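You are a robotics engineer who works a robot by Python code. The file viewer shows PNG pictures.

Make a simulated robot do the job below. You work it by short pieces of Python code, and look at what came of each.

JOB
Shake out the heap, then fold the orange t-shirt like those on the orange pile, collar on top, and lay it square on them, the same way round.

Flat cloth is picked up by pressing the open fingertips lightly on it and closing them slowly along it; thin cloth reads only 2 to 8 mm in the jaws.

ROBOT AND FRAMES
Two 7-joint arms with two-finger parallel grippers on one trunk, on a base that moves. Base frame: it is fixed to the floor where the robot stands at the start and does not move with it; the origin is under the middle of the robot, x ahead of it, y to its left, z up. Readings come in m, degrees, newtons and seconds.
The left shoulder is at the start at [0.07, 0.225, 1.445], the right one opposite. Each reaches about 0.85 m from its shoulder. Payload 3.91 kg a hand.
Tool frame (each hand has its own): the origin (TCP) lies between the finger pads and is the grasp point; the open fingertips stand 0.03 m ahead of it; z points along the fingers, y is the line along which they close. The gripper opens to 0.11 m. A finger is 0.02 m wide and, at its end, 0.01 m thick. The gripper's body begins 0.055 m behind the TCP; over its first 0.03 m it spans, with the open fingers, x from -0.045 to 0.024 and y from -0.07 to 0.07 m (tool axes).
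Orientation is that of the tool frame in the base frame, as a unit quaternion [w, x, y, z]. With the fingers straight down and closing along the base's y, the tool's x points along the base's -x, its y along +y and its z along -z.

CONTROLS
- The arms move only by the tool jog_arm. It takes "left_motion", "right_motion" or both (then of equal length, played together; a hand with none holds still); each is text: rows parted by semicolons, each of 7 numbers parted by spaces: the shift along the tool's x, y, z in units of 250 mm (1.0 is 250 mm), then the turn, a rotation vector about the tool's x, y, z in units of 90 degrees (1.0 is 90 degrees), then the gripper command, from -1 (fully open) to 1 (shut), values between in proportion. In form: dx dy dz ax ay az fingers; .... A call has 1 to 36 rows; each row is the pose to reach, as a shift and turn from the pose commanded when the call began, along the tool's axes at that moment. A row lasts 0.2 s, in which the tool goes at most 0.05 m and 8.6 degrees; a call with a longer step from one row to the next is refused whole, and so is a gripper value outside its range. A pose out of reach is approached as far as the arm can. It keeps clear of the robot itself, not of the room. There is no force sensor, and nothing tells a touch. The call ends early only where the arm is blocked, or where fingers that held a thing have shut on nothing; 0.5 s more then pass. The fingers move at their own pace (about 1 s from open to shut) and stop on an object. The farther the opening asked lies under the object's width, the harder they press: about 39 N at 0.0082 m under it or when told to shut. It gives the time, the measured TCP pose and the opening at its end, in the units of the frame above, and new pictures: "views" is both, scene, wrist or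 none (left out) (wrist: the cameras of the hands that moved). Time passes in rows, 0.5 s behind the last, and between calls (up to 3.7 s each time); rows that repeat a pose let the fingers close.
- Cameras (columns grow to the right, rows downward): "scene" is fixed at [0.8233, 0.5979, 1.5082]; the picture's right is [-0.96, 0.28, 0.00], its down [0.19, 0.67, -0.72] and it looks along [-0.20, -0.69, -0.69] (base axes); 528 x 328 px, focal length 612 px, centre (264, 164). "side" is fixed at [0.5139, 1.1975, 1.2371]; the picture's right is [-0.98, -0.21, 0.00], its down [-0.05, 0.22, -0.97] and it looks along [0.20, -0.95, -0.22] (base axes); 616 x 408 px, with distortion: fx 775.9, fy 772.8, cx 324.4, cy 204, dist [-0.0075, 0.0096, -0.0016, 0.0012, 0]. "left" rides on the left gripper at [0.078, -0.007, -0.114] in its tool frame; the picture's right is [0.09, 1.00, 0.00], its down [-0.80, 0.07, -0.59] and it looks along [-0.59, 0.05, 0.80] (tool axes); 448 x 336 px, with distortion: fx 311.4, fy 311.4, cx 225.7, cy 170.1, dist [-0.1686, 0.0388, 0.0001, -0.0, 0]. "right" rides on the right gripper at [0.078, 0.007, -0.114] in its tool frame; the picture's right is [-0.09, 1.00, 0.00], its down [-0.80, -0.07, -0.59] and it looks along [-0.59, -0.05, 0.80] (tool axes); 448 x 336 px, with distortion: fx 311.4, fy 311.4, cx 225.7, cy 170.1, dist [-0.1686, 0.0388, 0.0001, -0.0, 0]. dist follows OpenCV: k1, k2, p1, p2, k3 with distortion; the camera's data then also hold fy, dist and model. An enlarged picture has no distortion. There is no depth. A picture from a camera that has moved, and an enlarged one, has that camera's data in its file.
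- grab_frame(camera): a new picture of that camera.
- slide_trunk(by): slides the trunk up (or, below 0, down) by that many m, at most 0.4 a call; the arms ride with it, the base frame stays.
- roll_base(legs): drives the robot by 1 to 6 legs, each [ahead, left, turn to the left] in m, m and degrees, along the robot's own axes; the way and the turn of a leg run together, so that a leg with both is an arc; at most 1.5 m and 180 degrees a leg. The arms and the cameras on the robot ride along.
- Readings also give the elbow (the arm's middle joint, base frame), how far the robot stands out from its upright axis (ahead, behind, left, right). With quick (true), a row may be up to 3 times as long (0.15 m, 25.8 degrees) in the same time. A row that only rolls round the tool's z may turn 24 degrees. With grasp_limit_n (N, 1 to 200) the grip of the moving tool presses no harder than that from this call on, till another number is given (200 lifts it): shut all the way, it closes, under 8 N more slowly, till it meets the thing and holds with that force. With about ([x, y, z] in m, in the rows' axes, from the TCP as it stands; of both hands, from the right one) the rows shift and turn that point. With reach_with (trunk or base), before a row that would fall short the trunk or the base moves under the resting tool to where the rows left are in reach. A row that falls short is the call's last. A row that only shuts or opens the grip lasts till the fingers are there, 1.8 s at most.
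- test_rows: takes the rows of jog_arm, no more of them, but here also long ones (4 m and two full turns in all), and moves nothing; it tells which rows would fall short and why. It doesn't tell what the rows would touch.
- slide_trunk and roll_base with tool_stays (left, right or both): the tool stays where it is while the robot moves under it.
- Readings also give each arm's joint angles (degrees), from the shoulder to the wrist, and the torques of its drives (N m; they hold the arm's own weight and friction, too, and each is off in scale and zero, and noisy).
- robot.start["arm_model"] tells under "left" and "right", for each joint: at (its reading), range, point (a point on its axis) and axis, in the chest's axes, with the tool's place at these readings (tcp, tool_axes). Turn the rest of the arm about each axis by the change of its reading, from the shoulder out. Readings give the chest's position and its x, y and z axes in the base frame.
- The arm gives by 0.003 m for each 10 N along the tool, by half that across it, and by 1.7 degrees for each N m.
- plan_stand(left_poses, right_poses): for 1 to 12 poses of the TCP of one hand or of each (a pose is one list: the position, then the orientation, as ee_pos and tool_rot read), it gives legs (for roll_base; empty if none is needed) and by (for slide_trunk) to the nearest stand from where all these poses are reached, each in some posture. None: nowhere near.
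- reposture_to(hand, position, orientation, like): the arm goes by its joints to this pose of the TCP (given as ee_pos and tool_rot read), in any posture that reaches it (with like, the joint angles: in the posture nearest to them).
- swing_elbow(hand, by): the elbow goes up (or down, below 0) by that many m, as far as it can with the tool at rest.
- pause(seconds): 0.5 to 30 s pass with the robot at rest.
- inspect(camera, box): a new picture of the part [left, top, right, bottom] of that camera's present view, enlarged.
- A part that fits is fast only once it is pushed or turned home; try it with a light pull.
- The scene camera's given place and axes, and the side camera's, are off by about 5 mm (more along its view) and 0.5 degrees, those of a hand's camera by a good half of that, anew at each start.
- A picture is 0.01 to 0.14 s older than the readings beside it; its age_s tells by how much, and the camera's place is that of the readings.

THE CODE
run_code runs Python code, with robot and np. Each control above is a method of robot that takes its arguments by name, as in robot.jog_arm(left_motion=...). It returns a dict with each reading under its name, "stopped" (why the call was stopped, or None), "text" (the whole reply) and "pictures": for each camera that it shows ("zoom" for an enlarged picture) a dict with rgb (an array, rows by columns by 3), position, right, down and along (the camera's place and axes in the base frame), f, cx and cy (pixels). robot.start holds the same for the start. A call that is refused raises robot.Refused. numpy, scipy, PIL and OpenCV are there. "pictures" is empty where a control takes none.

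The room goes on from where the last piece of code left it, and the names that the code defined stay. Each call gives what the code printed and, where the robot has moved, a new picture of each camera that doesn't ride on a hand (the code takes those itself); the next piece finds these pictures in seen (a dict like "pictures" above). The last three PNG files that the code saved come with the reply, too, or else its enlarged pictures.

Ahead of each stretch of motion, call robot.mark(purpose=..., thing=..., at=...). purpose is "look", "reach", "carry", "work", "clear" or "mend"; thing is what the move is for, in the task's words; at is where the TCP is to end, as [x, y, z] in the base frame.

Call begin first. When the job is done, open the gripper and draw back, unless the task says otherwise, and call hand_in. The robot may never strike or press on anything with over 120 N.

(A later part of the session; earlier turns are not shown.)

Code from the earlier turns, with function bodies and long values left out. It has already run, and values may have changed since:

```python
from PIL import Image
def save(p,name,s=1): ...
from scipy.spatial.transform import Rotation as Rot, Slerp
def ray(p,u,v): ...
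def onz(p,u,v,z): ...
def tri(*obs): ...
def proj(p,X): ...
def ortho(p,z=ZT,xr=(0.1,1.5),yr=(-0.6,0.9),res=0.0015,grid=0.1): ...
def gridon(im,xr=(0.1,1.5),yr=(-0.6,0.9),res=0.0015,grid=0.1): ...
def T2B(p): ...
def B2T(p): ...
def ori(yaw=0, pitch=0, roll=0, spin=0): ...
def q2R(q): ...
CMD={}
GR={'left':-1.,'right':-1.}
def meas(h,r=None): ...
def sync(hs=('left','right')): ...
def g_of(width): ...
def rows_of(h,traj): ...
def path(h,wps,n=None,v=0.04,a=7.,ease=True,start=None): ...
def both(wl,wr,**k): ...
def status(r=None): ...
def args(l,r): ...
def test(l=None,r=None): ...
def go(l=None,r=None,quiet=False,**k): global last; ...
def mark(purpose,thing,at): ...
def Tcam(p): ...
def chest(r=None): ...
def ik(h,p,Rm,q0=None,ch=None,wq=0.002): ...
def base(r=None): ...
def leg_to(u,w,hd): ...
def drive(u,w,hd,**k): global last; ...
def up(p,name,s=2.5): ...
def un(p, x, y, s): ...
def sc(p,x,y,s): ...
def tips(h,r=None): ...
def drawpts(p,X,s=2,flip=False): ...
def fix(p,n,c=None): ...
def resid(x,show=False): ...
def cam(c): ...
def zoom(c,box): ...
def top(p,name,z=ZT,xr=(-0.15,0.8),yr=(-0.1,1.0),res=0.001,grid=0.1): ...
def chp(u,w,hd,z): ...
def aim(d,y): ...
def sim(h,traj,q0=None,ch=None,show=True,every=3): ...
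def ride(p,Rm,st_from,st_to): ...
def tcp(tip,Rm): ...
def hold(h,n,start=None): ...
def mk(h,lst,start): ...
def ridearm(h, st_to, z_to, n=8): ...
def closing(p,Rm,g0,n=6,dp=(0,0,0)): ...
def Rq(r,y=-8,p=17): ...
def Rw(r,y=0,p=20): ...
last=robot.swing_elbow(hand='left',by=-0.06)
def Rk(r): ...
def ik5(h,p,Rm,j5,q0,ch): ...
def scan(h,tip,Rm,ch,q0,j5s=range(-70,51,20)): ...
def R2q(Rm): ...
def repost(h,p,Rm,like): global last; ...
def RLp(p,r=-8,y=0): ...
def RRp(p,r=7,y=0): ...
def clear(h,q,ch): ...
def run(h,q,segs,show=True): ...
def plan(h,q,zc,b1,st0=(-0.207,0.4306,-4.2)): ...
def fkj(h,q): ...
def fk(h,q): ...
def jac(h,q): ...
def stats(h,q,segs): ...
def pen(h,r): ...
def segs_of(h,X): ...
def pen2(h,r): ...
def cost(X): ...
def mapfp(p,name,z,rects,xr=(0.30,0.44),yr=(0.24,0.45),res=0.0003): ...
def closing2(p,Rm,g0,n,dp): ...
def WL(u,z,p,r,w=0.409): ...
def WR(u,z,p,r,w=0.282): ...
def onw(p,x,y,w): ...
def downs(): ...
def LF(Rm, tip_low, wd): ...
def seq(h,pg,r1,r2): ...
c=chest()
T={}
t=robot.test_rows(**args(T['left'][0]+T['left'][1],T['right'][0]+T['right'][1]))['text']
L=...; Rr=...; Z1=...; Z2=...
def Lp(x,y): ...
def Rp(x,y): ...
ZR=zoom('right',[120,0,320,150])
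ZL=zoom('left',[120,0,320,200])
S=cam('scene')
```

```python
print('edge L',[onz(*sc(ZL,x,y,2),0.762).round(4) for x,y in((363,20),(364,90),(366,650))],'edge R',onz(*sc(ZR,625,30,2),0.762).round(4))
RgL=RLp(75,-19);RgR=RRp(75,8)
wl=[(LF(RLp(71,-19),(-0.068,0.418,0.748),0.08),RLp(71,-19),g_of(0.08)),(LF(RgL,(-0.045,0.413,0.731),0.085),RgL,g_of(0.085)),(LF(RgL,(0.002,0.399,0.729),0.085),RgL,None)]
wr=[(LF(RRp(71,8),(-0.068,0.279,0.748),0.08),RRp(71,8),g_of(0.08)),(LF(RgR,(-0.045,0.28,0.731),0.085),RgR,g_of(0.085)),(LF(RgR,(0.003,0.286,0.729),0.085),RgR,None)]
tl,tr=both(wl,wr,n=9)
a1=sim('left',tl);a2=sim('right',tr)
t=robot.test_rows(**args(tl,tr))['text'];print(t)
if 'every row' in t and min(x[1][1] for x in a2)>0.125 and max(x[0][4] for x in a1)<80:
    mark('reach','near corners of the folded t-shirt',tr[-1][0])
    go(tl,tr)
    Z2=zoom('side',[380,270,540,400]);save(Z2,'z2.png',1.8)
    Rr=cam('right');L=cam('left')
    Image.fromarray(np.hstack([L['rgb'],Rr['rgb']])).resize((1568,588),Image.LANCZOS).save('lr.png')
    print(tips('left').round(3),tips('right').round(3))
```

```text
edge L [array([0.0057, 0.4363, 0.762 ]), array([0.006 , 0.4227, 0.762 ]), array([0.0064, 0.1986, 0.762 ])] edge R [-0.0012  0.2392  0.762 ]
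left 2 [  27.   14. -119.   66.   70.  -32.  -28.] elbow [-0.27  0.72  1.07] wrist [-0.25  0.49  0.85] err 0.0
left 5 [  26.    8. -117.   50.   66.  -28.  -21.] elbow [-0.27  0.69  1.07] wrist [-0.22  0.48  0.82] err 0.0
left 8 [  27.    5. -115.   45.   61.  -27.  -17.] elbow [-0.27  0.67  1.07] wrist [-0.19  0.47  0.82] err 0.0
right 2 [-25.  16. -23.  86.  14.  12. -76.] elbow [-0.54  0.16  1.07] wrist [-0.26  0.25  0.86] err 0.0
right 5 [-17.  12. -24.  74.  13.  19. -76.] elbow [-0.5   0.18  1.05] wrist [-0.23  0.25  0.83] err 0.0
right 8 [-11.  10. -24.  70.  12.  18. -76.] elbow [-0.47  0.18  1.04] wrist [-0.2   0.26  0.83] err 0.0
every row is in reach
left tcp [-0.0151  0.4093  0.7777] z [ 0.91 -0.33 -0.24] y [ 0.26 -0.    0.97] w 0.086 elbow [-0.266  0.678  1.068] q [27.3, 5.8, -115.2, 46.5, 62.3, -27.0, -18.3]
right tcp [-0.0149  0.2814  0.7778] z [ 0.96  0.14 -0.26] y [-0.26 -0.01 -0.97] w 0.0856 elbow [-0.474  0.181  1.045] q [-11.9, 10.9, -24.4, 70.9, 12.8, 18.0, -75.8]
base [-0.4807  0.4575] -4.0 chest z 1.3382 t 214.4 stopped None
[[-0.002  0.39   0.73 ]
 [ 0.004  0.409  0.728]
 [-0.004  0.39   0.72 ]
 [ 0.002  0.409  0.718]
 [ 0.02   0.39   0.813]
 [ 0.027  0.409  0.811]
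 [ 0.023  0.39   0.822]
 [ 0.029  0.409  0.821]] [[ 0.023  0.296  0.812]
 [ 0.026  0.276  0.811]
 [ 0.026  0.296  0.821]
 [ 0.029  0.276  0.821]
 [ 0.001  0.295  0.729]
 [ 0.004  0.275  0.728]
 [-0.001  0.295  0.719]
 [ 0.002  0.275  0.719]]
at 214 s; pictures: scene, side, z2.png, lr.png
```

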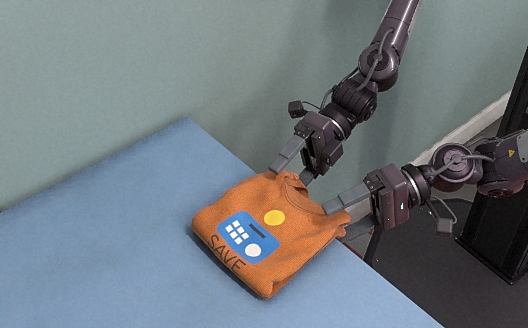

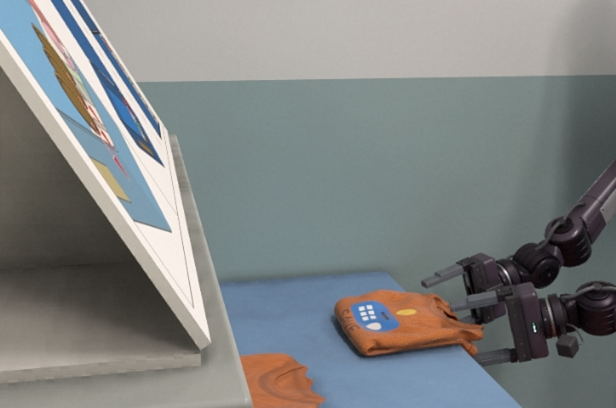

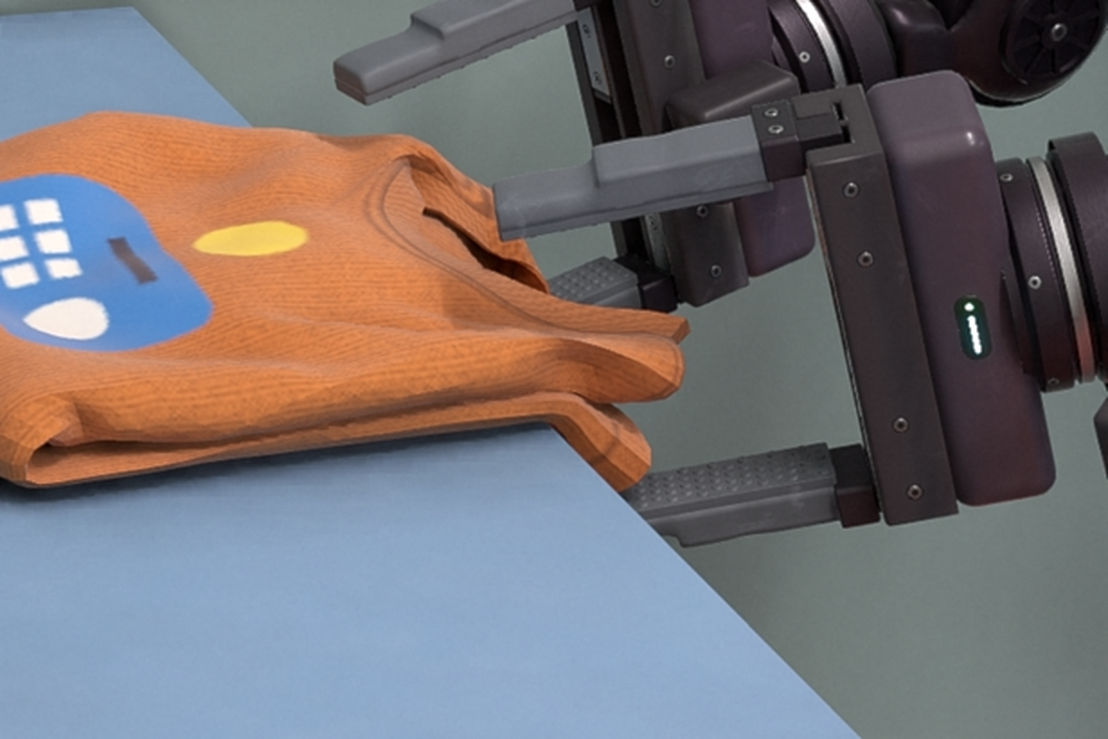

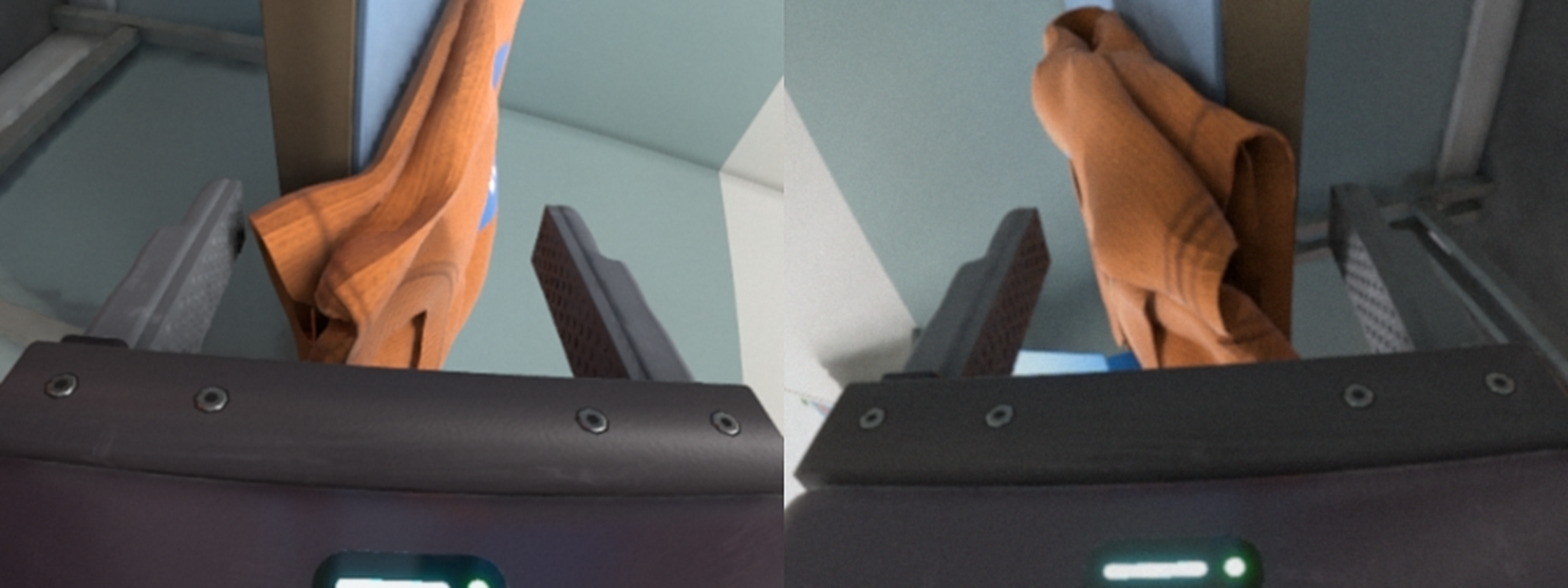

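```python
def line_uz(*obs):
    A=[];b=[]
    for p,x,y in obs:
        o,d=ray(p,x,y);n=np.array([d[2],-d[0]]);n/=np.linalg.norm(n);A.append(n);b.append(n@o[[0,2]])
    s=np.linalg.lstsq(np.array(A),np.array(b),rcond=None)[0];return s.round(4),(np.array(A)@s-b).round(4)
print('top edge',line_uz(sc(ZL,363,20,2),Lp(356,30),sc(Z2,700,570,1.8),sc(Z1,860,405,2)))
print('top edge R',line_uz(sc(ZR,625,30,2),Rp(1221,30),sc(Z2,700,570,1.8),sc(Z1,860,405,2)))
print('top edge L only',line_uz(sc(ZL,363,20,2),Lp(356,30)),line_uz(sc(ZR,625,30,2),Rp(1221,30)))
print('bottom edge',line_uz(sc(ZL,266,20,2),Lp(262,20)),line_uz(sc(ZR,749,30,2),Rp(1305,30)))
for h in('left','right'):
    print(h,[np.round(np.array(proj(Z2,x)).ravel()[:2]*1.8) for x in tips(h)])
```

```text
top edge (array([0.0104, 0.7591]), array([ 0.0002, -0.0003, -0.0005,  0.0004]))
top edge R (array([0.0084, 0.7566]), array([ 0.0001, -0.0002, -0.0008,  0.0007]))
top edge L only (array([0.0131, 0.7579]), array([0., 0.])) (array([0.0097, 0.7559]), array([-0., -0.]))
bottom edge (array([0.0121, 0.736 ]), array([0., 0.])) (array([0.0042, 0.7373]), array([ 0., -0.]))
left [array([555., 484.]), array([560., 519.]), array([562., 515.]), array([567., 550.]), array([491., 213.]), array([495., 244.]), array([484., 181.]), array([487., 211.])]
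right [array([363., 109.]), array([332.,  91.]), array([356.,  79.]), array([325.,  61.]), array([424., 363.]), array([392., 341.]), array([431., 392.]), array([399., 370.])]
at 214 s; pictures: none, as the robot has not moved
```

```python
def closeto(h,Rm,tip,n=7):
    p0=CMD[h][0];p1=tcp(tip,Rm);g0=GR[h]
    gs=list(np.linspace(g0,0.9,n+1)[1:])+[1.0,1.0]
    return [(p0+(p1-p0)*min(1,(k+0.5)/n),Rm,float(g)) for k,g in enumerate(gs)]
tl=closeto('left',RgL,(0.001,0.400,0.769));tr=closeto('right',RgR,(0.003,0.285,0.769))
go(tl,tr)
Z2=zoom('side',[320,270,540,400]);save(Z2,'z2.png',1.8)
Z1=zoom('scene',[170,160,390,320]);save(Z1,'z1.png',2)
Rr=cam('right');L=cam('left')
Image.fromarray(np.hstack([L['rgb'],Rr['rgb']])).resize((1568,588),Image.LANCZOS).save('lr.png')
```

```text
left tcp [-0.0266  0.4101  0.7764] z [ 0.91 -0.33 -0.25] y [ 0.26 -0.    0.96] w 0.008 elbow [-0.269  0.681  1.066] q [26.5, 6.2, -115.4, 47.6, 63.6, -27.1, -19.4]
right tcp [-0.0258  0.2804  0.7771] z [ 0.96  0.14 -0.26] y [-0.26 -0.   -0.96] w 0.0071 elbow [-0.483  0.178  1.047] q [-13.7, 11.5, -24.4, 72.4, 13.1, 17.9, -75.6]
base [-0.4806  0.4575] -4.0 chest z 1.3382 t 222.0 stopped None
at 223 s; pictures: scene, side, z2.png, z1.png, lr.png
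```

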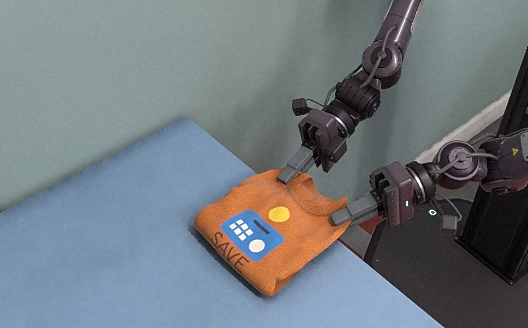

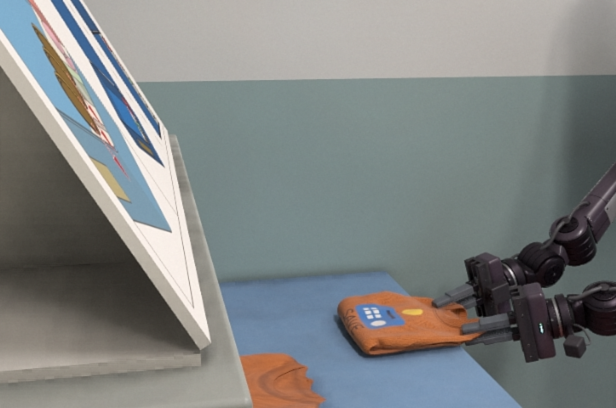

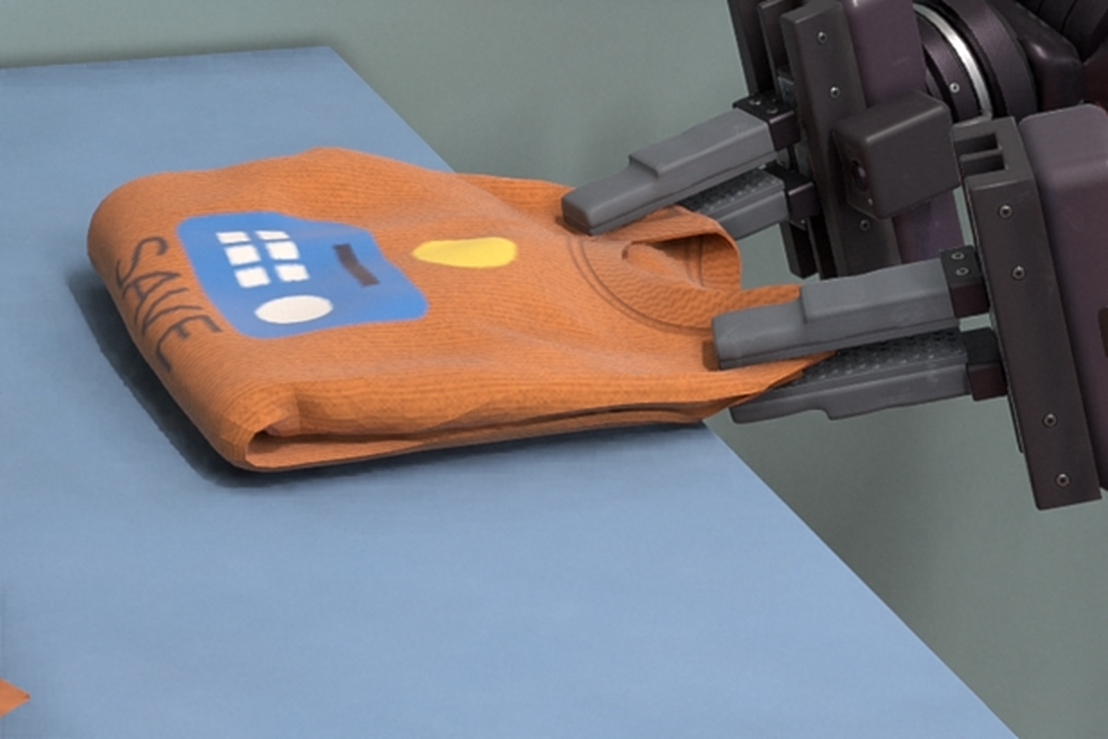

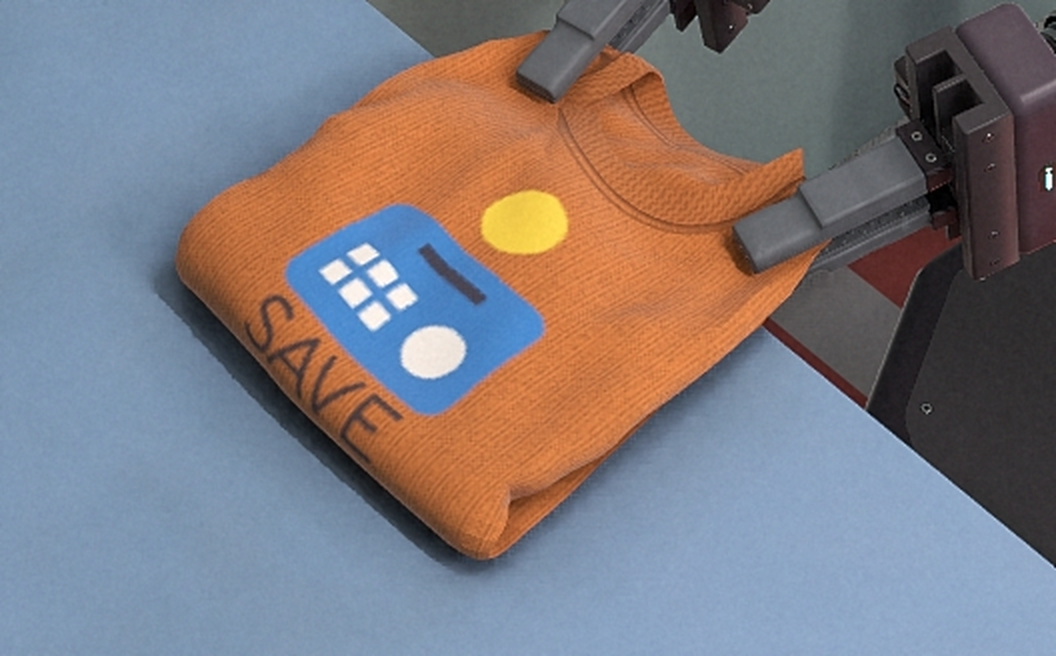

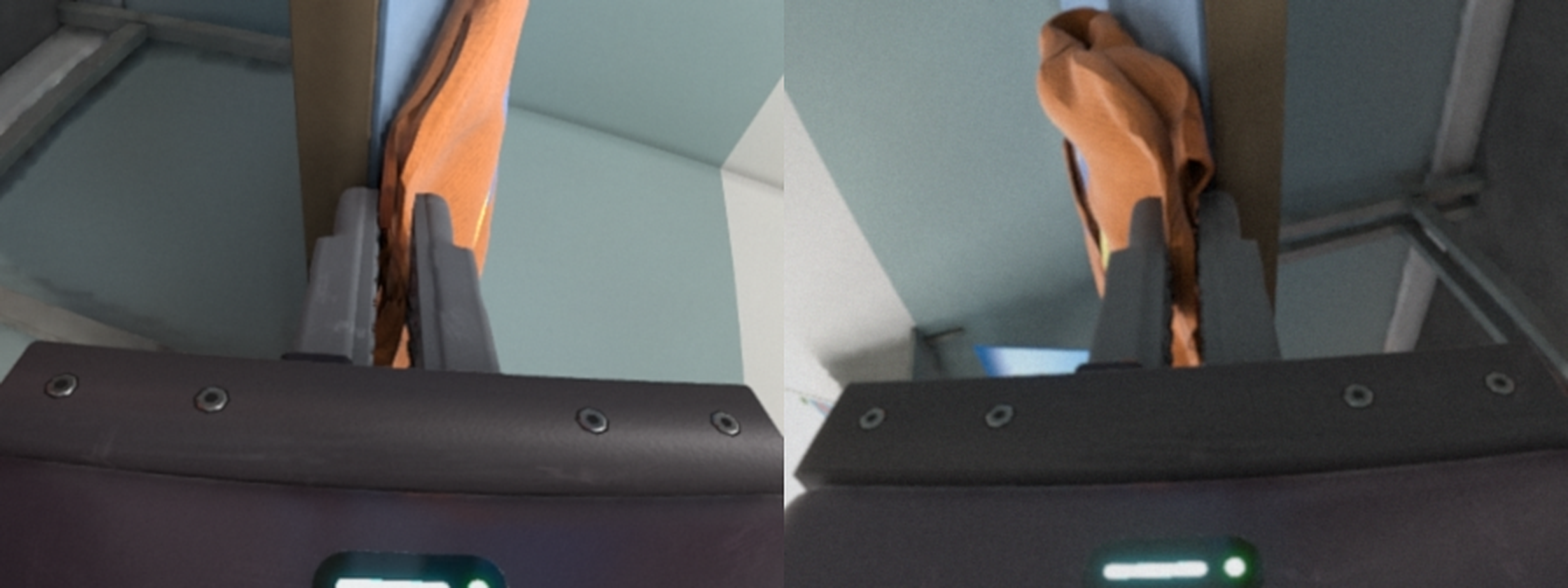

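```python
print('fold left',tri(sc(Z1,488,557,2),sc(Z2,240,463,1.8)),'fold right',tri(sc(Z1,177,258,2),sc(Z2,87,240,1.8)))
print('collar L',tri(sc(Z1,802,150,2),sc(Z2,800,287,1.8)))
S=cam('scene');top(S,'t.png',z=0.778,xr=(-0.08,0.24),yr=(0.20,0.48),res=0.0004,grid=0.05)
def pair(u,w,z,p,yaw=0):
    Rz=Rot.from_euler('z',yaw,degrees=True).as_matrix();c=np.array([u,w,z])
    Rl=RLp(p,-19,yaw);Rr_=RRp(p,8,yaw)
    return (tcp(c+Rz@[-0.001,0.0575,0],Rl),Rl,None),(tcp(c+Rz@[0.001,-0.0575,0],Rr_),Rr_,None)
def pairs(L_,n=None,**k):
    ps=[pair(*x) for x in L_];return both([p[0] for p in ps],[p[1] for p in ps],n=n,**k)
lift=[(0.006,0.3425,0.80,72),(0.035,0.3425,0.865,62),(0.09,0.345,0.93,50),(0.15,0.37,0.985,42),(0.20,0.42,1.02,38,-2)]
tl,tr=pairs(lift,n=14)
st0=(*base()[0],base()[1]);st1=(-0.225,0.60,-4.0)
for h,t_,i in(('left',tl,0),('right',tr,1)):
    q=run(h,np.array(last[h+'_joint angles']),[('lift',t_,chest())])
    p,Rm=ride(t_[-1][0],t_[-1][1],st0,st1);print(p+0.03*Rm[:,2])
    lay=[pair(*x)[i] for x in[(0.47,0.563,0.97,38,-2),(0.40,0.563,0.91,50,-2),(0.35,0.563,0.85,58,-2),(0.325,0.563,0.805,62,-2),(0.26,0.563,0.83,62,-2)]]
    run(h,q,[('lay',path(h,lay,start=(p,Rm,1)),chp(*st1,1.338))])
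print(robot.test_rows(**args(tl,tr))['text'])
```

```text
fold left (array([0.1639, 0.4348, 0.7685]), [0.0011, 0.0011]) fold right (array([0.1675, 0.2599, 0.7753]), [0.0015, 0.0015])
collar L (array([-0.0367,  0.388 ,  0.7911]), [0.0051, 0.0051])
left lift q [ 53.  29. -53.  81. -50. -35.   9.] elbow w 0.69 0.8 J2min 9 J5 -50 63 J6min -49 err 0.0 col/chest 0.137 0.142
[0.4566 0.62   1.02  ]
left lay q [ 21.  36. -88.  91.  42. -25. -35.] elbow w 0.93 0.97 J2min 27 J5 -47 42 J6min -35 err 0.0 col/chest 0.165 0.182
right lift q [ 30.  -2. -18.  81. -14. -71. -60.] elbow w 0.15 0.23 J2min -2 J5 -19 13 J6min -71 err 0.0 col/chest 0.147 0.105
[0.4546 0.505  1.02  ]
right lay q [ -7.  21. -49.  92.  32. -18. -67.] elbow w 0.28 0.37 J2min -1 J5 -14 32 J6min -69 err 0.0 col/chest 0.123 0.107
every row is in reach
at 226 s; pictures: scene, side, t.png
```

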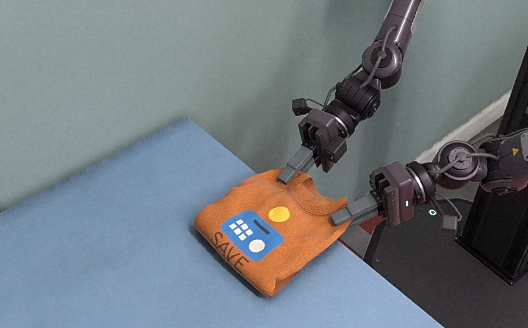

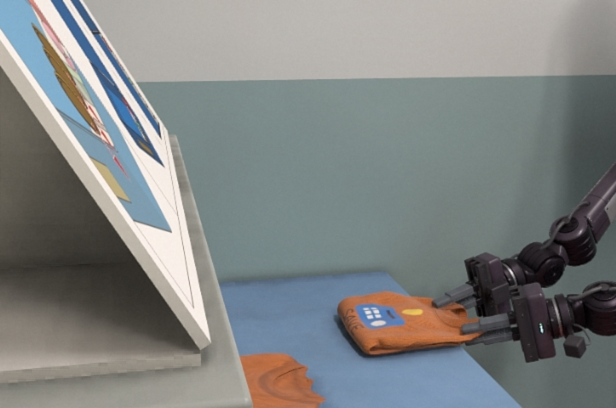

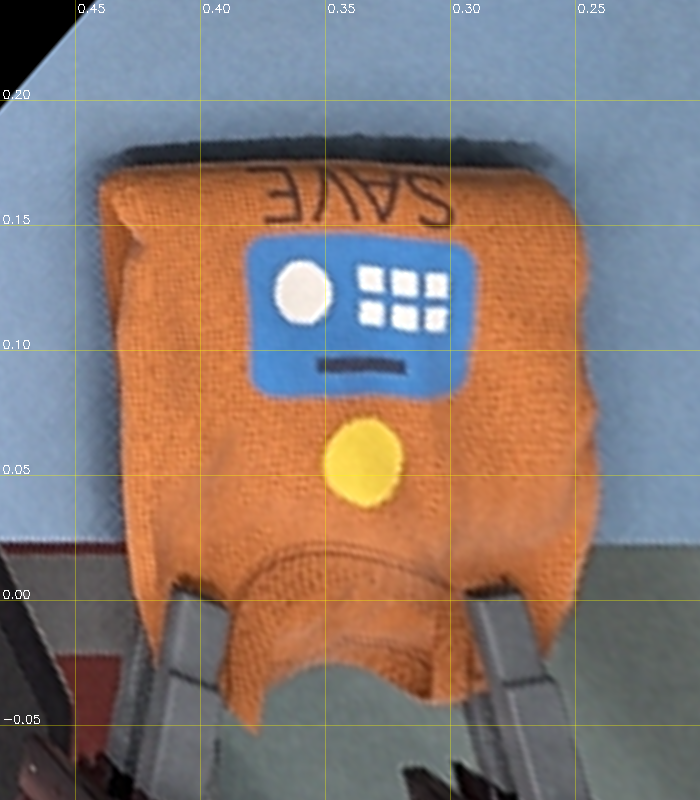

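```python
lift=[(0.006,0.3425,0.80,72),(0.035,0.3425,0.865,62),(0.09,0.348,0.93,50),(0.145,0.385,0.985,42),(0.18,0.44,1.01,39,-1),(0.195,0.485,1.015,38,-1.5)]
tl,tr=pairs(lift,n=16)
st1=(-0.225,0.535,-4.0);ok=True
for h,t_,i in(('left',tl,0),('right',tr,1)):
    q=run(h,np.array(last[h+'_joint angles']),[('lift',t_,chest())])
    p,Rm=ride(t_[-1][0],t_[-1][1],st0,st1);print(p+0.03*Rm[:,2])
    lay=[pair(*x)[i] for x in[(0.47,0.563,0.97,38,-1.5),(0.40,0.563,0.91,50,-1.5),(0.35,0.563,0.85,58,-1.5),(0.325,0.563,0.805,62,-1.5),(0.26,0.563,0.83,62,-1.5)]]
    run(h,q,[('lay',path(h,lay,start=(p,Rm,1)),chp(*st1,1.338))])
t=robot.test_rows(**args(tl,tr))['text'];print(t)
a2=sim('right',tr,show=False)
if 'every row' in t and min(x[1][1] for x in a2)>0.125 and min(x[0][1] for x in a2)>-12:
    mark('carry','folded t-shirt to the orange pile',pair(0.325,0.563,0.805,62)[1][0])
    go(tl,tr)
    Z2=zoom('side',[200,130,520,400]);save(Z2,'z2.png',1.8)
    Rr=cam('right');L=cam('left')
    Image.fromarray(np.hstack([L['rgb'],Rr['rgb']])).resize((1568,588),Image.LANCZOS).save('lr.png')
```

```text
left lift q [ 51.  39. -52.  85. -50. -30.   9.] elbow w 0.69 0.84 J2min 8 J5 -50 63 J6min -49 err 0.0 col/chest 0.137 0.142
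[0.4511 0.62   1.015 ]
left lay q [ 14.  45. -79.  95.  37. -18. -35.] elbow w 0.9 0.95 J2min 36 J5 -48 37 J6min -29 err 0.0 col/chest 0.192 0.205
right lift q [ 32.  -4. -28.  77.  -6. -70. -59.] elbow w 0.15 0.25 J2min -4 J5 -16 13 J6min -70 err 0.0 col/chest 0.147 0.092
[0.4501 0.505  1.015 ]
right lay q [  3.  16. -64.  85.  42. -23. -64.] elbow w 0.24 0.33 J2min -4 J5 -6 42 J6min -68 err 0.0 col/chest 0.104 0.093
every row is in reach
left tcp [0.178  0.5536 1.0372] z [ 0.58 -0.34 -0.74] y [ 0.79 -0.01  0.62] w 0.0078 elbow [-0.191  0.841  1.193] q [50.1, 39.8, -51.2, 87.8, -50.1, -30.4, 10.2]
right tcp [0.1755 0.4247 1.0392] z [ 0.61  0.12 -0.78] y [-0.79  0.02 -0.62] w 0.0069 elbow [-0.254  0.242  1.092] q [31.6, -3.4, -28.4, 80.0, -7.8, -71.3, -56.9]
base [-0.4806  0.4575] -4.0 chest z 1.3371 t 230.7 stopped None
at 231 s; pictures: scene, side, z2.png, lr.png
```

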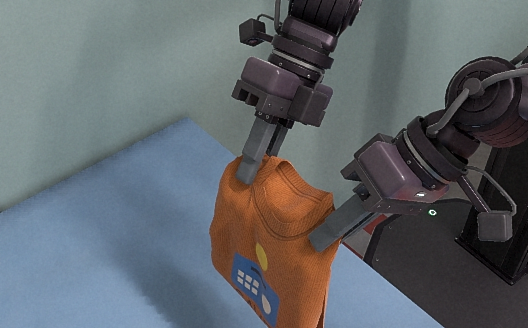

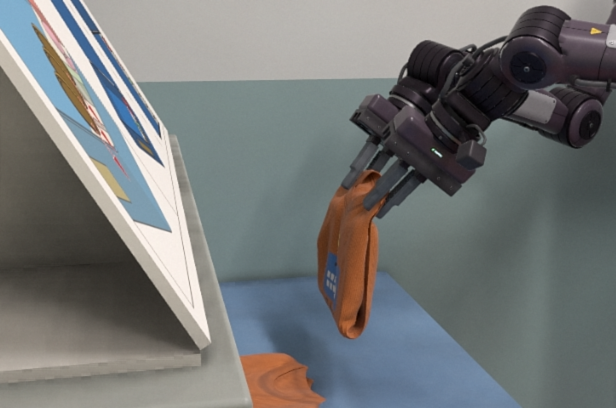

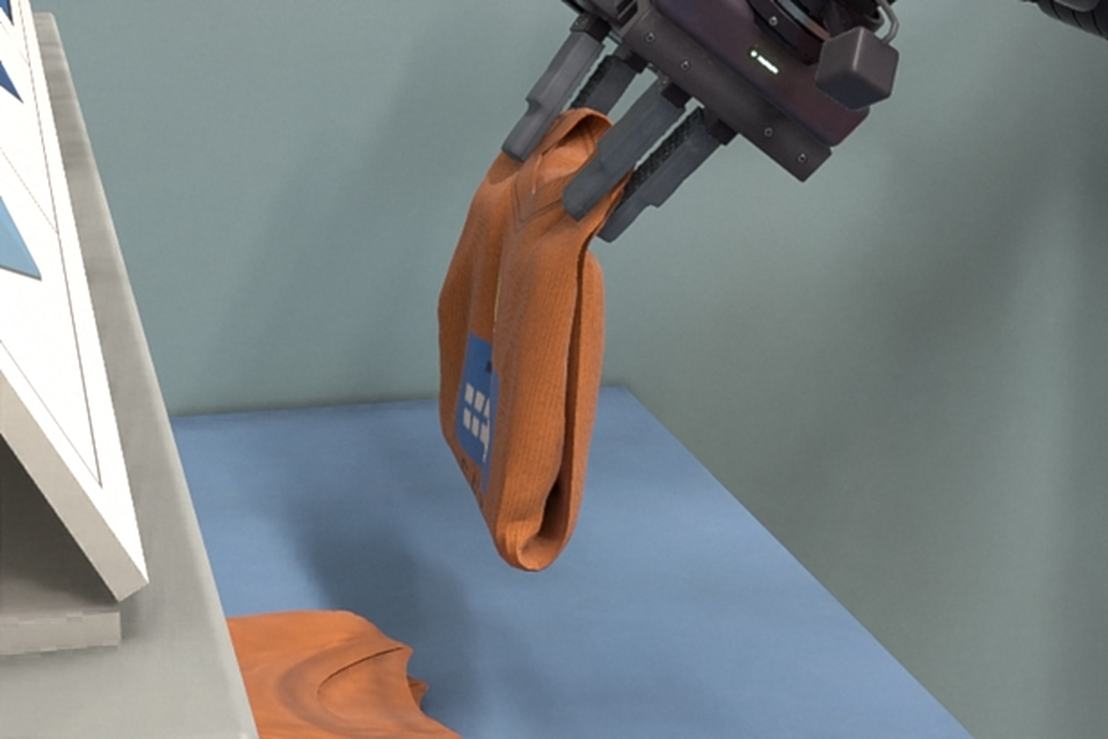

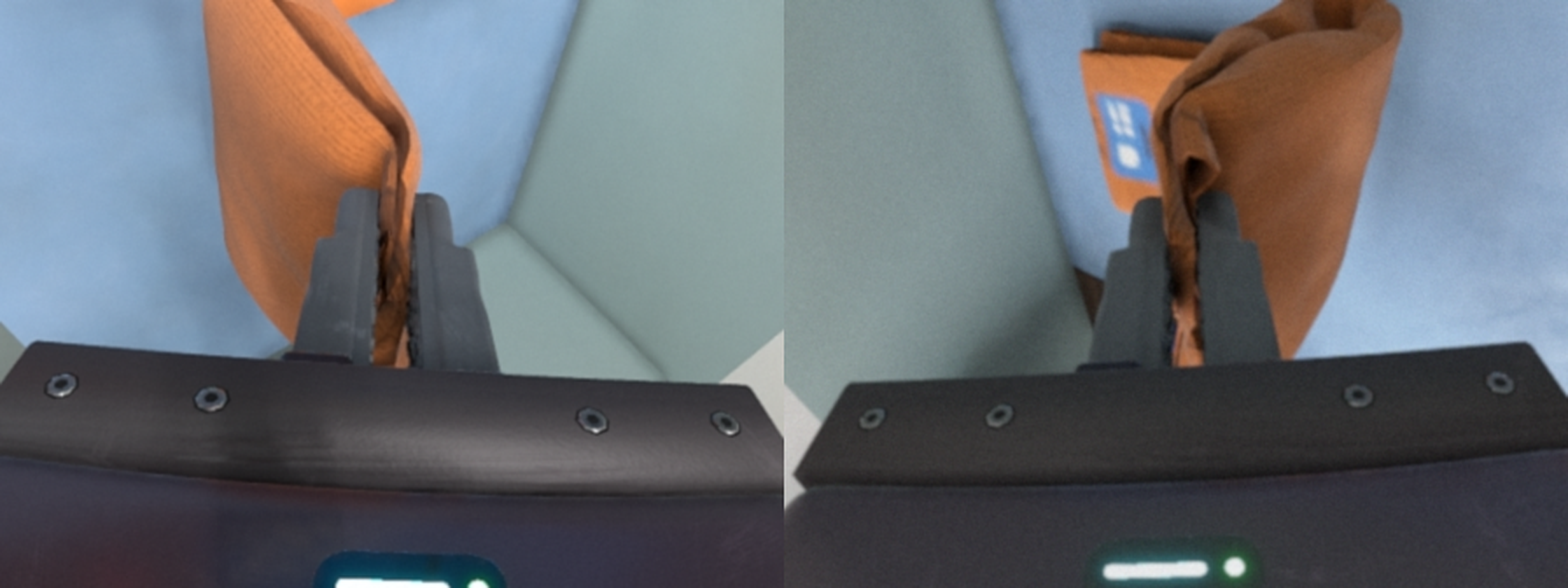

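```python
print('fold left corner',onw(*sc(Z2,530,570,1.8),0.578).round(3))
print('pile far corners',[onz(*Rp(x,y),0.79).round(3) for x,y in((1081,52),(1112,205))])
drive(-0.225,0.535,-4.0)
for h in('left','right'): print(h,tips(h).mean(0).round(4))
Rr=cam('right');L=cam('left')
Image.fromarray(np.hstack([L['rgb'],Rr['rgb']])).resize((1568,588),Image.LANCZOS).save('lr.png')
```

```text
fold left corner [0.229 0.578 0.856]
pile far corners [array([0.487, 0.486, 0.79 ]), array([0.491, 0.654, 0.79 ])]
left tcp [0.4325 0.6326 1.0375] z [ 0.58 -0.34 -0.74] y [ 0.79 -0.02  0.62] w 0.0078 elbow [0.063 0.919 1.193] q [50.4, 39.7, -51.2, 87.7, -50.5, -30.4, 10.2]
right tcp [0.4306 0.5044 1.039 ] z [ 0.61  0.13 -0.78] y [-0.79  0.02 -0.62] w 0.0069 elbow [0.    0.32  1.092] q [31.6, -3.4, -28.4, 80.1, -7.8, -71.3, -56.8]
base [-0.225   0.5366] -3.8 chest z 1.3371 t 234.4 stopped None
left [0.4497 0.6224 1.0152]
right [0.449  0.5081 1.0156]
at 235 s; pictures: scene, side, lr.png
```

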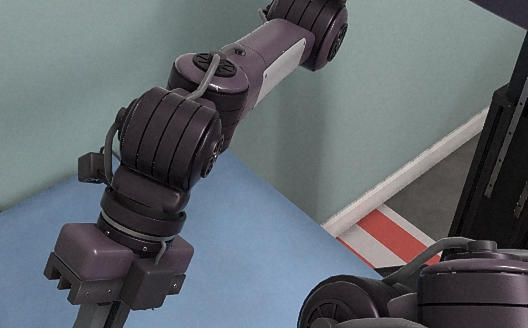

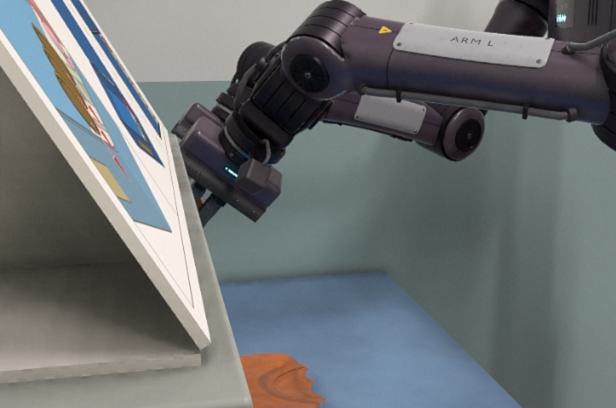

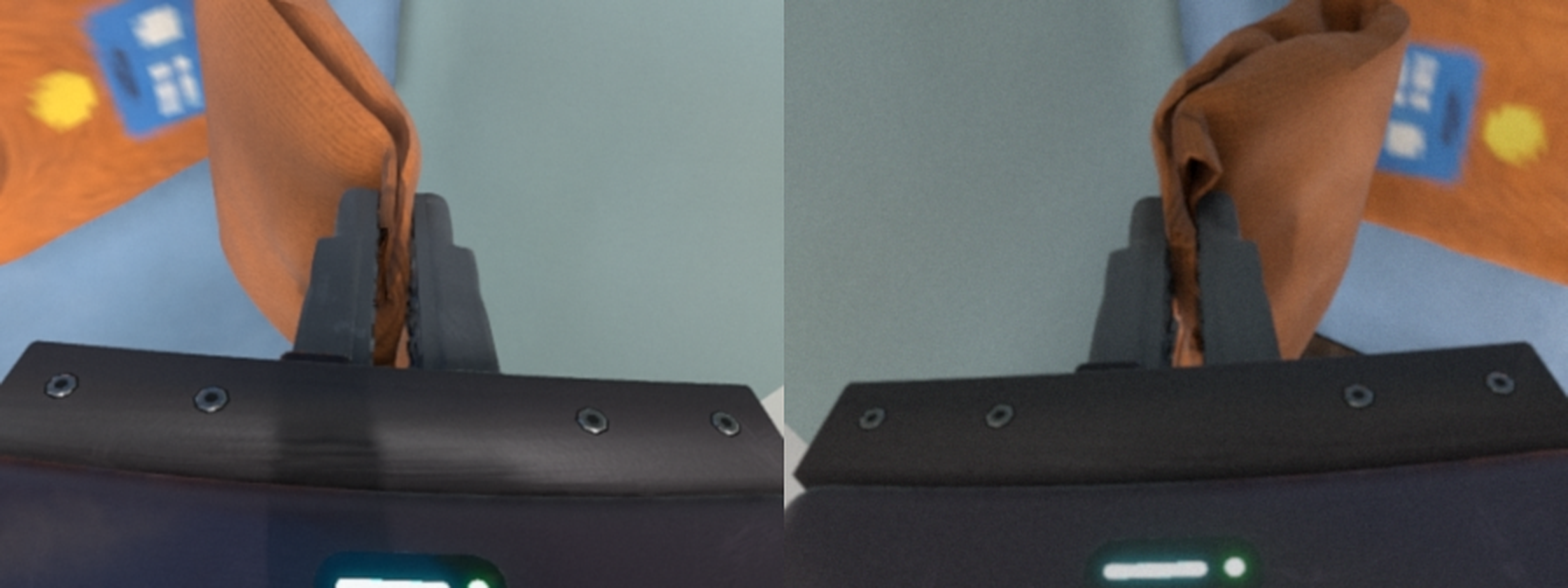

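```python
coin=tri(Lp(62,100),Rp(1514,135));print('coin',coin)
print('white',tri(Lp(155,27),Rp(1405,141)))
print('blue near right',tri(Lp(128,140),Rp(1482,52)))
zt=coin[0][2]
for z in (0.785,0.79,0.795):
    print(z,'right edge',[onz(*Lp(x,y),z).round(3) for x,y in((5,260),(200,163))],'left edge',[onz(*Rp(x,y),z).round(3) for x,y in((1370,221),(1562,283))])
Z2=zoom('side',[220,330,350,408]);save(Z2,'z2.png',1.8)
top(L,'tl.png',z=zt,xr=(0.24,0.52),yr=(0.42,0.70),res=0.0005,grid=0.05);top(Rr,'tr.png',z=zt,xr=(0.24,0.52),yr=(0.42,0.70),res=0.0005,grid=0.05);
```

```text
coin (array([0.3866, 0.5603, 0.7944]), [0.0001, 0.0001])
white (array([0.4489, 0.5824, 0.794 ]), [0.0, 0.0])
blue near right (array([0.4134, 0.5178, 0.795 ]), [0.0008, 0.0008])
0.785 right edge [array([0.306, 0.462, 0.785]), array([0.455, 0.468, 0.785])] left edge [array([0.467, 0.658, 0.785]), array([0.33 , 0.654, 0.785])]
0.79 right edge [array([0.307, 0.467, 0.79 ]), array([0.454, 0.472, 0.79 ])] left edge [array([0.465, 0.654, 0.79 ]), array([0.331, 0.65 , 0.79 ])]
0.795 right edge [array([0.309, 0.471, 0.795]), array([0.453, 0.477, 0.795])] left edge [array([0.464, 0.65 , 0.795]), array([0.331, 0.647, 0.795])]
at 236 s; pictures: z2.png, tl.png, tr.png
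```

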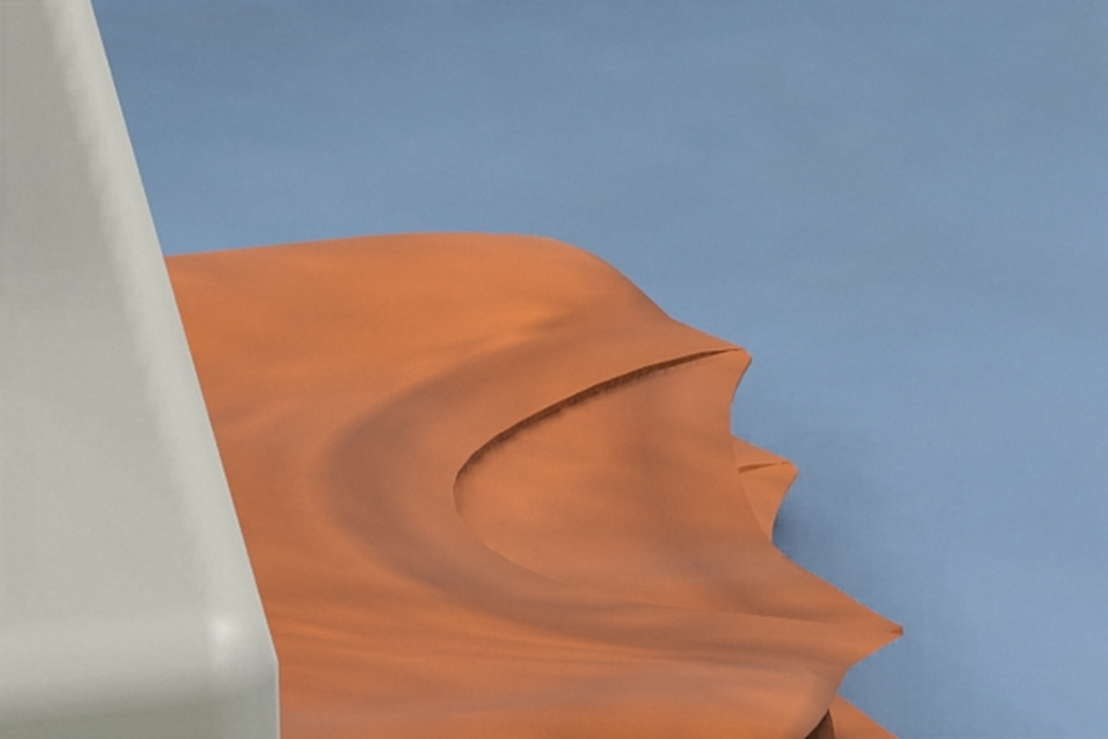

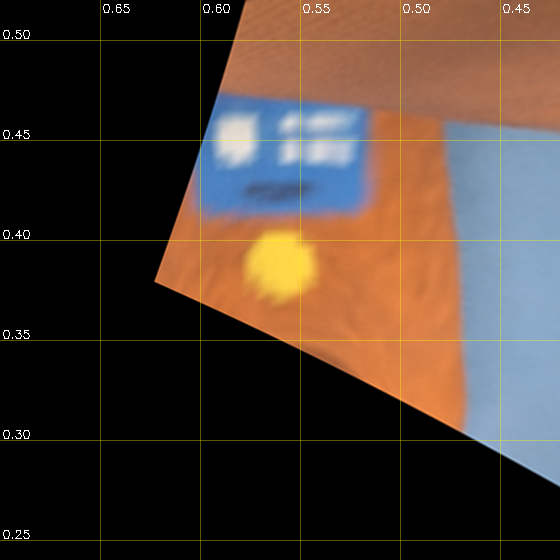

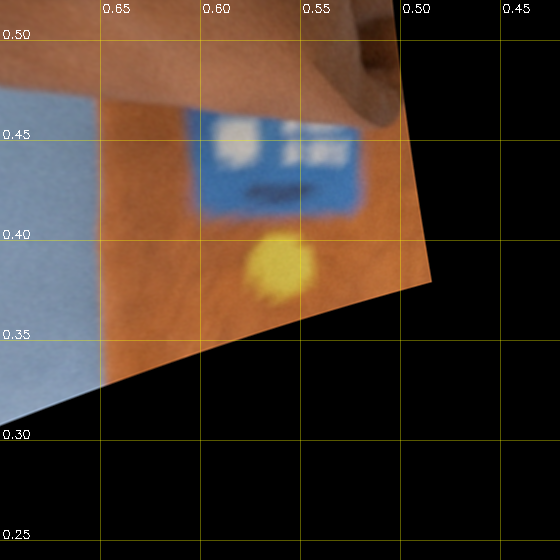

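```python
lay=[(0.462,0.5615,0.968,38,0),(0.425,0.561,0.943,44,0),(0.375,0.560,0.903,52,0),(0.338,0.5595,0.855,58,0),(0.322,0.559,0.815,62,0)]
tl,tr=pairs(lay,n=16)
for h,t_ in(('left',tl),('right',tr)): run(h,np.array(last[h+'_joint angles']),[('lay',t_,chest())])
a1=sim('left',tl,every=4)
def bodymin(p,Rm): return min((p+Rm@np.array([x,y,z]))[2] for x in(-0.045,0.024) for y in(-0.07,0.07) for z in(-0.055,-0.085))
print(bodymin(*tl[-1][:2]),bodymin(*tr[-1][:2]))
t=robot.test_rows(**args(tl,tr))['text'];print(t)
if 'every row' in t:
    mark('carry','folded t-shirt onto the orange pile',tr[-1][0])
    go(tl,tr)
    Z2=zoom('side',[200,270,400,408]);save(Z2,'z2.png',1.8)
    Rr=cam('right');L=cam('left')
    Image.fromarray(np.hstack([L['rgb'],Rr['rgb']])).resize((1568,588),Image.LANCZOS).save('lr.png')
```

```text
left lay q [ 21.  39. -78.  84.  31. -18. -29.] elbow w 0.91 0.95 J2min 36 J5 -49 31 J6min -33 err 0.0 col/chest 0.238 0.204
right lay q [ 10.  13. -60.  74.  32. -21. -58.] elbow w 0.24 0.32 J2min -4 J5 -8 32 J6min -69 err 0.0 col/chest 0.148 0.095
left 3 [ 47.  37. -56.  82. -38. -30.   3.] elbow [0.06 0.91 1.17] wrist [0.32 0.69 1.12] err 0.0
left 7 [ 34.  46. -63.  96. -11. -33.  -8.] elbow [0.01 0.95 1.16] wrist [0.24 0.69 1.06] err 0.0
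left 11 [ 26.  45. -73.  95.  17. -27. -23.] elbow [-0.02  0.95  1.14] wrist [0.17 0.69 0.98] err 0.0
left 15 [ 21.  39. -78.  84.  31. -18. -29.] elbow [-0.04  0.92  1.11] wrist [0.14 0.69 0.91] err 0.0
0.7872563858165079 0.7911422902967145
every row is in reach
left tcp [0.295  0.6256 0.8295] z [ 0.83 -0.33 -0.44] y [0.47 0.   0.88] w 0.0078 elbow [-0.041  0.922  1.11 ] q [20.3, 39.4, -77.7, 84.8, 31.1, -17.7, -29.4]
right tcp [0.2963 0.4966 0.8293] z [ 0.88  0.14 -0.46] y [-0.47 -0.   -0.88] w 0.0071 elbow [-0.114  0.251  1.047] q [10.1, 12.7, -60.1, 74.7, 32.9, -20.6, -58.5]
base [-0.225   0.5366] -3.8 chest z 1.3373 t 239.6 stopped None
at 240 s; pictures: scene, side, z2.png, lr.png
```

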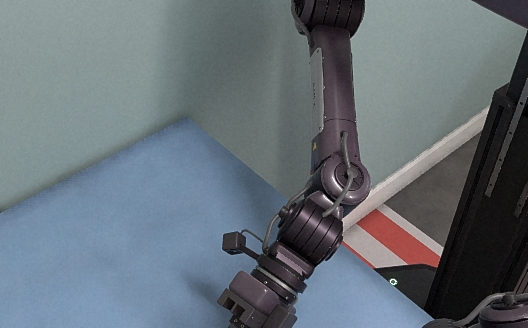

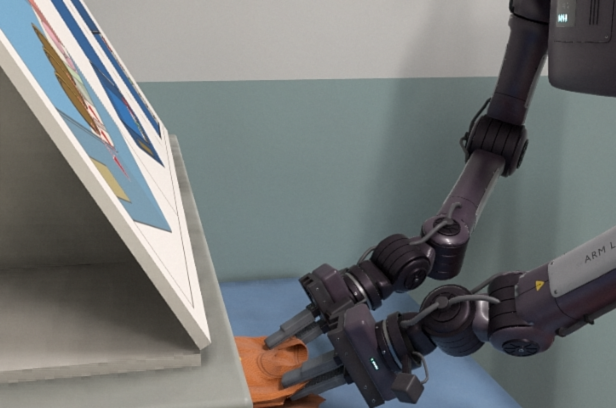

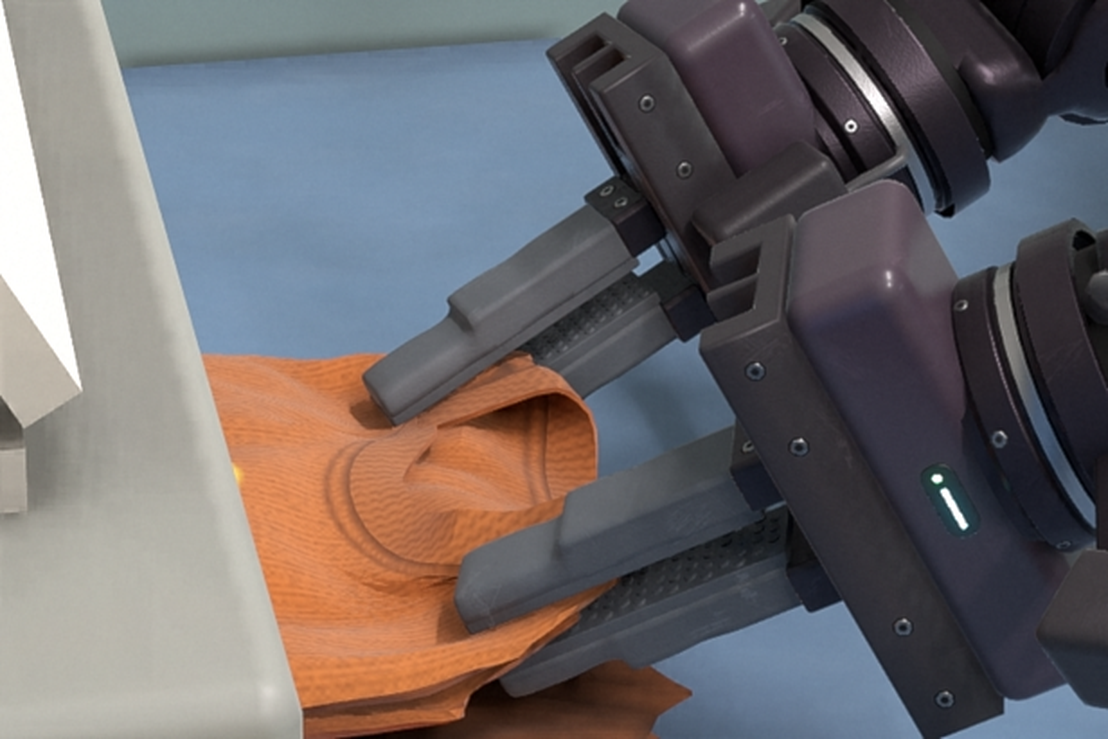

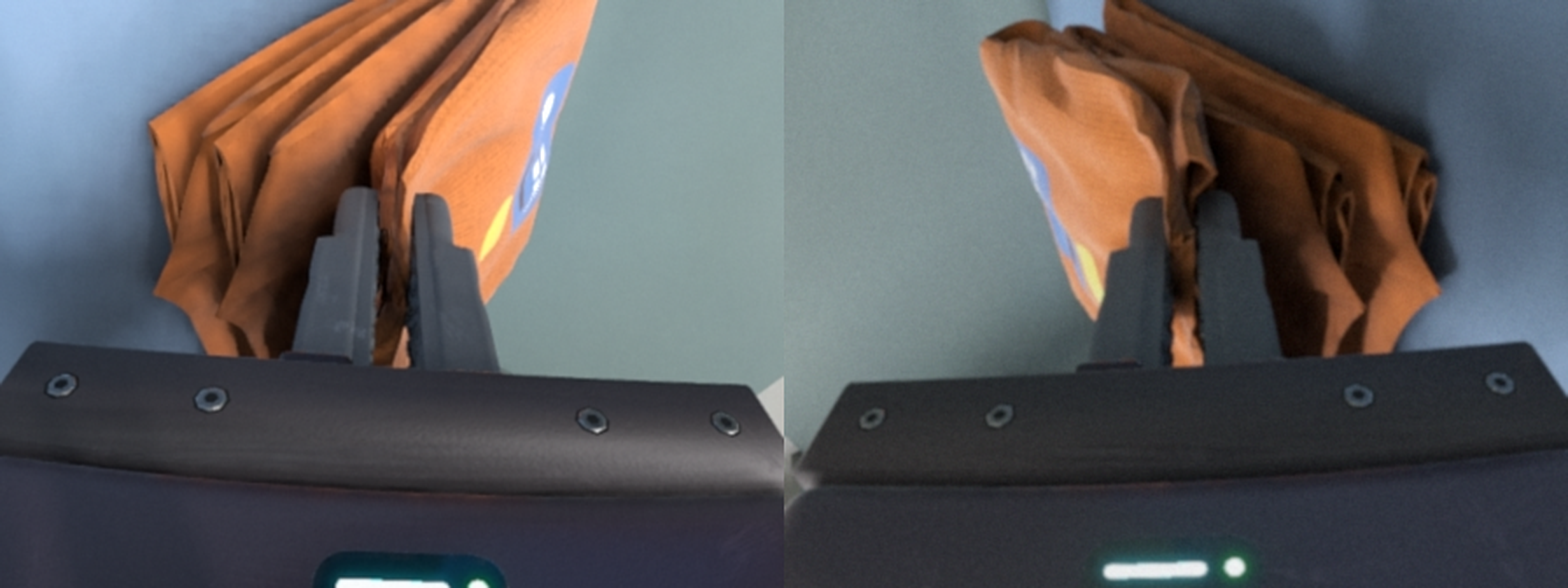

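```python
ZL=zoom('left',[180,0,380,200]);save(ZL,'zl.png',2)
ZR=zoom('right',[80,0,280,200]);save(ZR,'zr.png',2)
print('coin',tri(Lp(495,230),Rp(1090,272),sc(Z2,228,474,1.8)))
print('pile collar L',tri(Lp(218,315),sc(Z2,691,692,1.8)))
print('fold right corner',onz(*Rp(985,42),0.815).round(3),onz(*Rp(985,42),0.825).round(3))
```

```text
coin (array([0.3791, 0.56  , 0.8335]), [0.0068, 0.0067, 0.009])
pile collar L (array([0.27  , 0.6144, 0.7936]), [0.0001, 0.0001])
fold right corner [0.623 0.518 0.815] [0.545 0.497 0.825]
at 240 s; pictures: zl.png, zr.png
```

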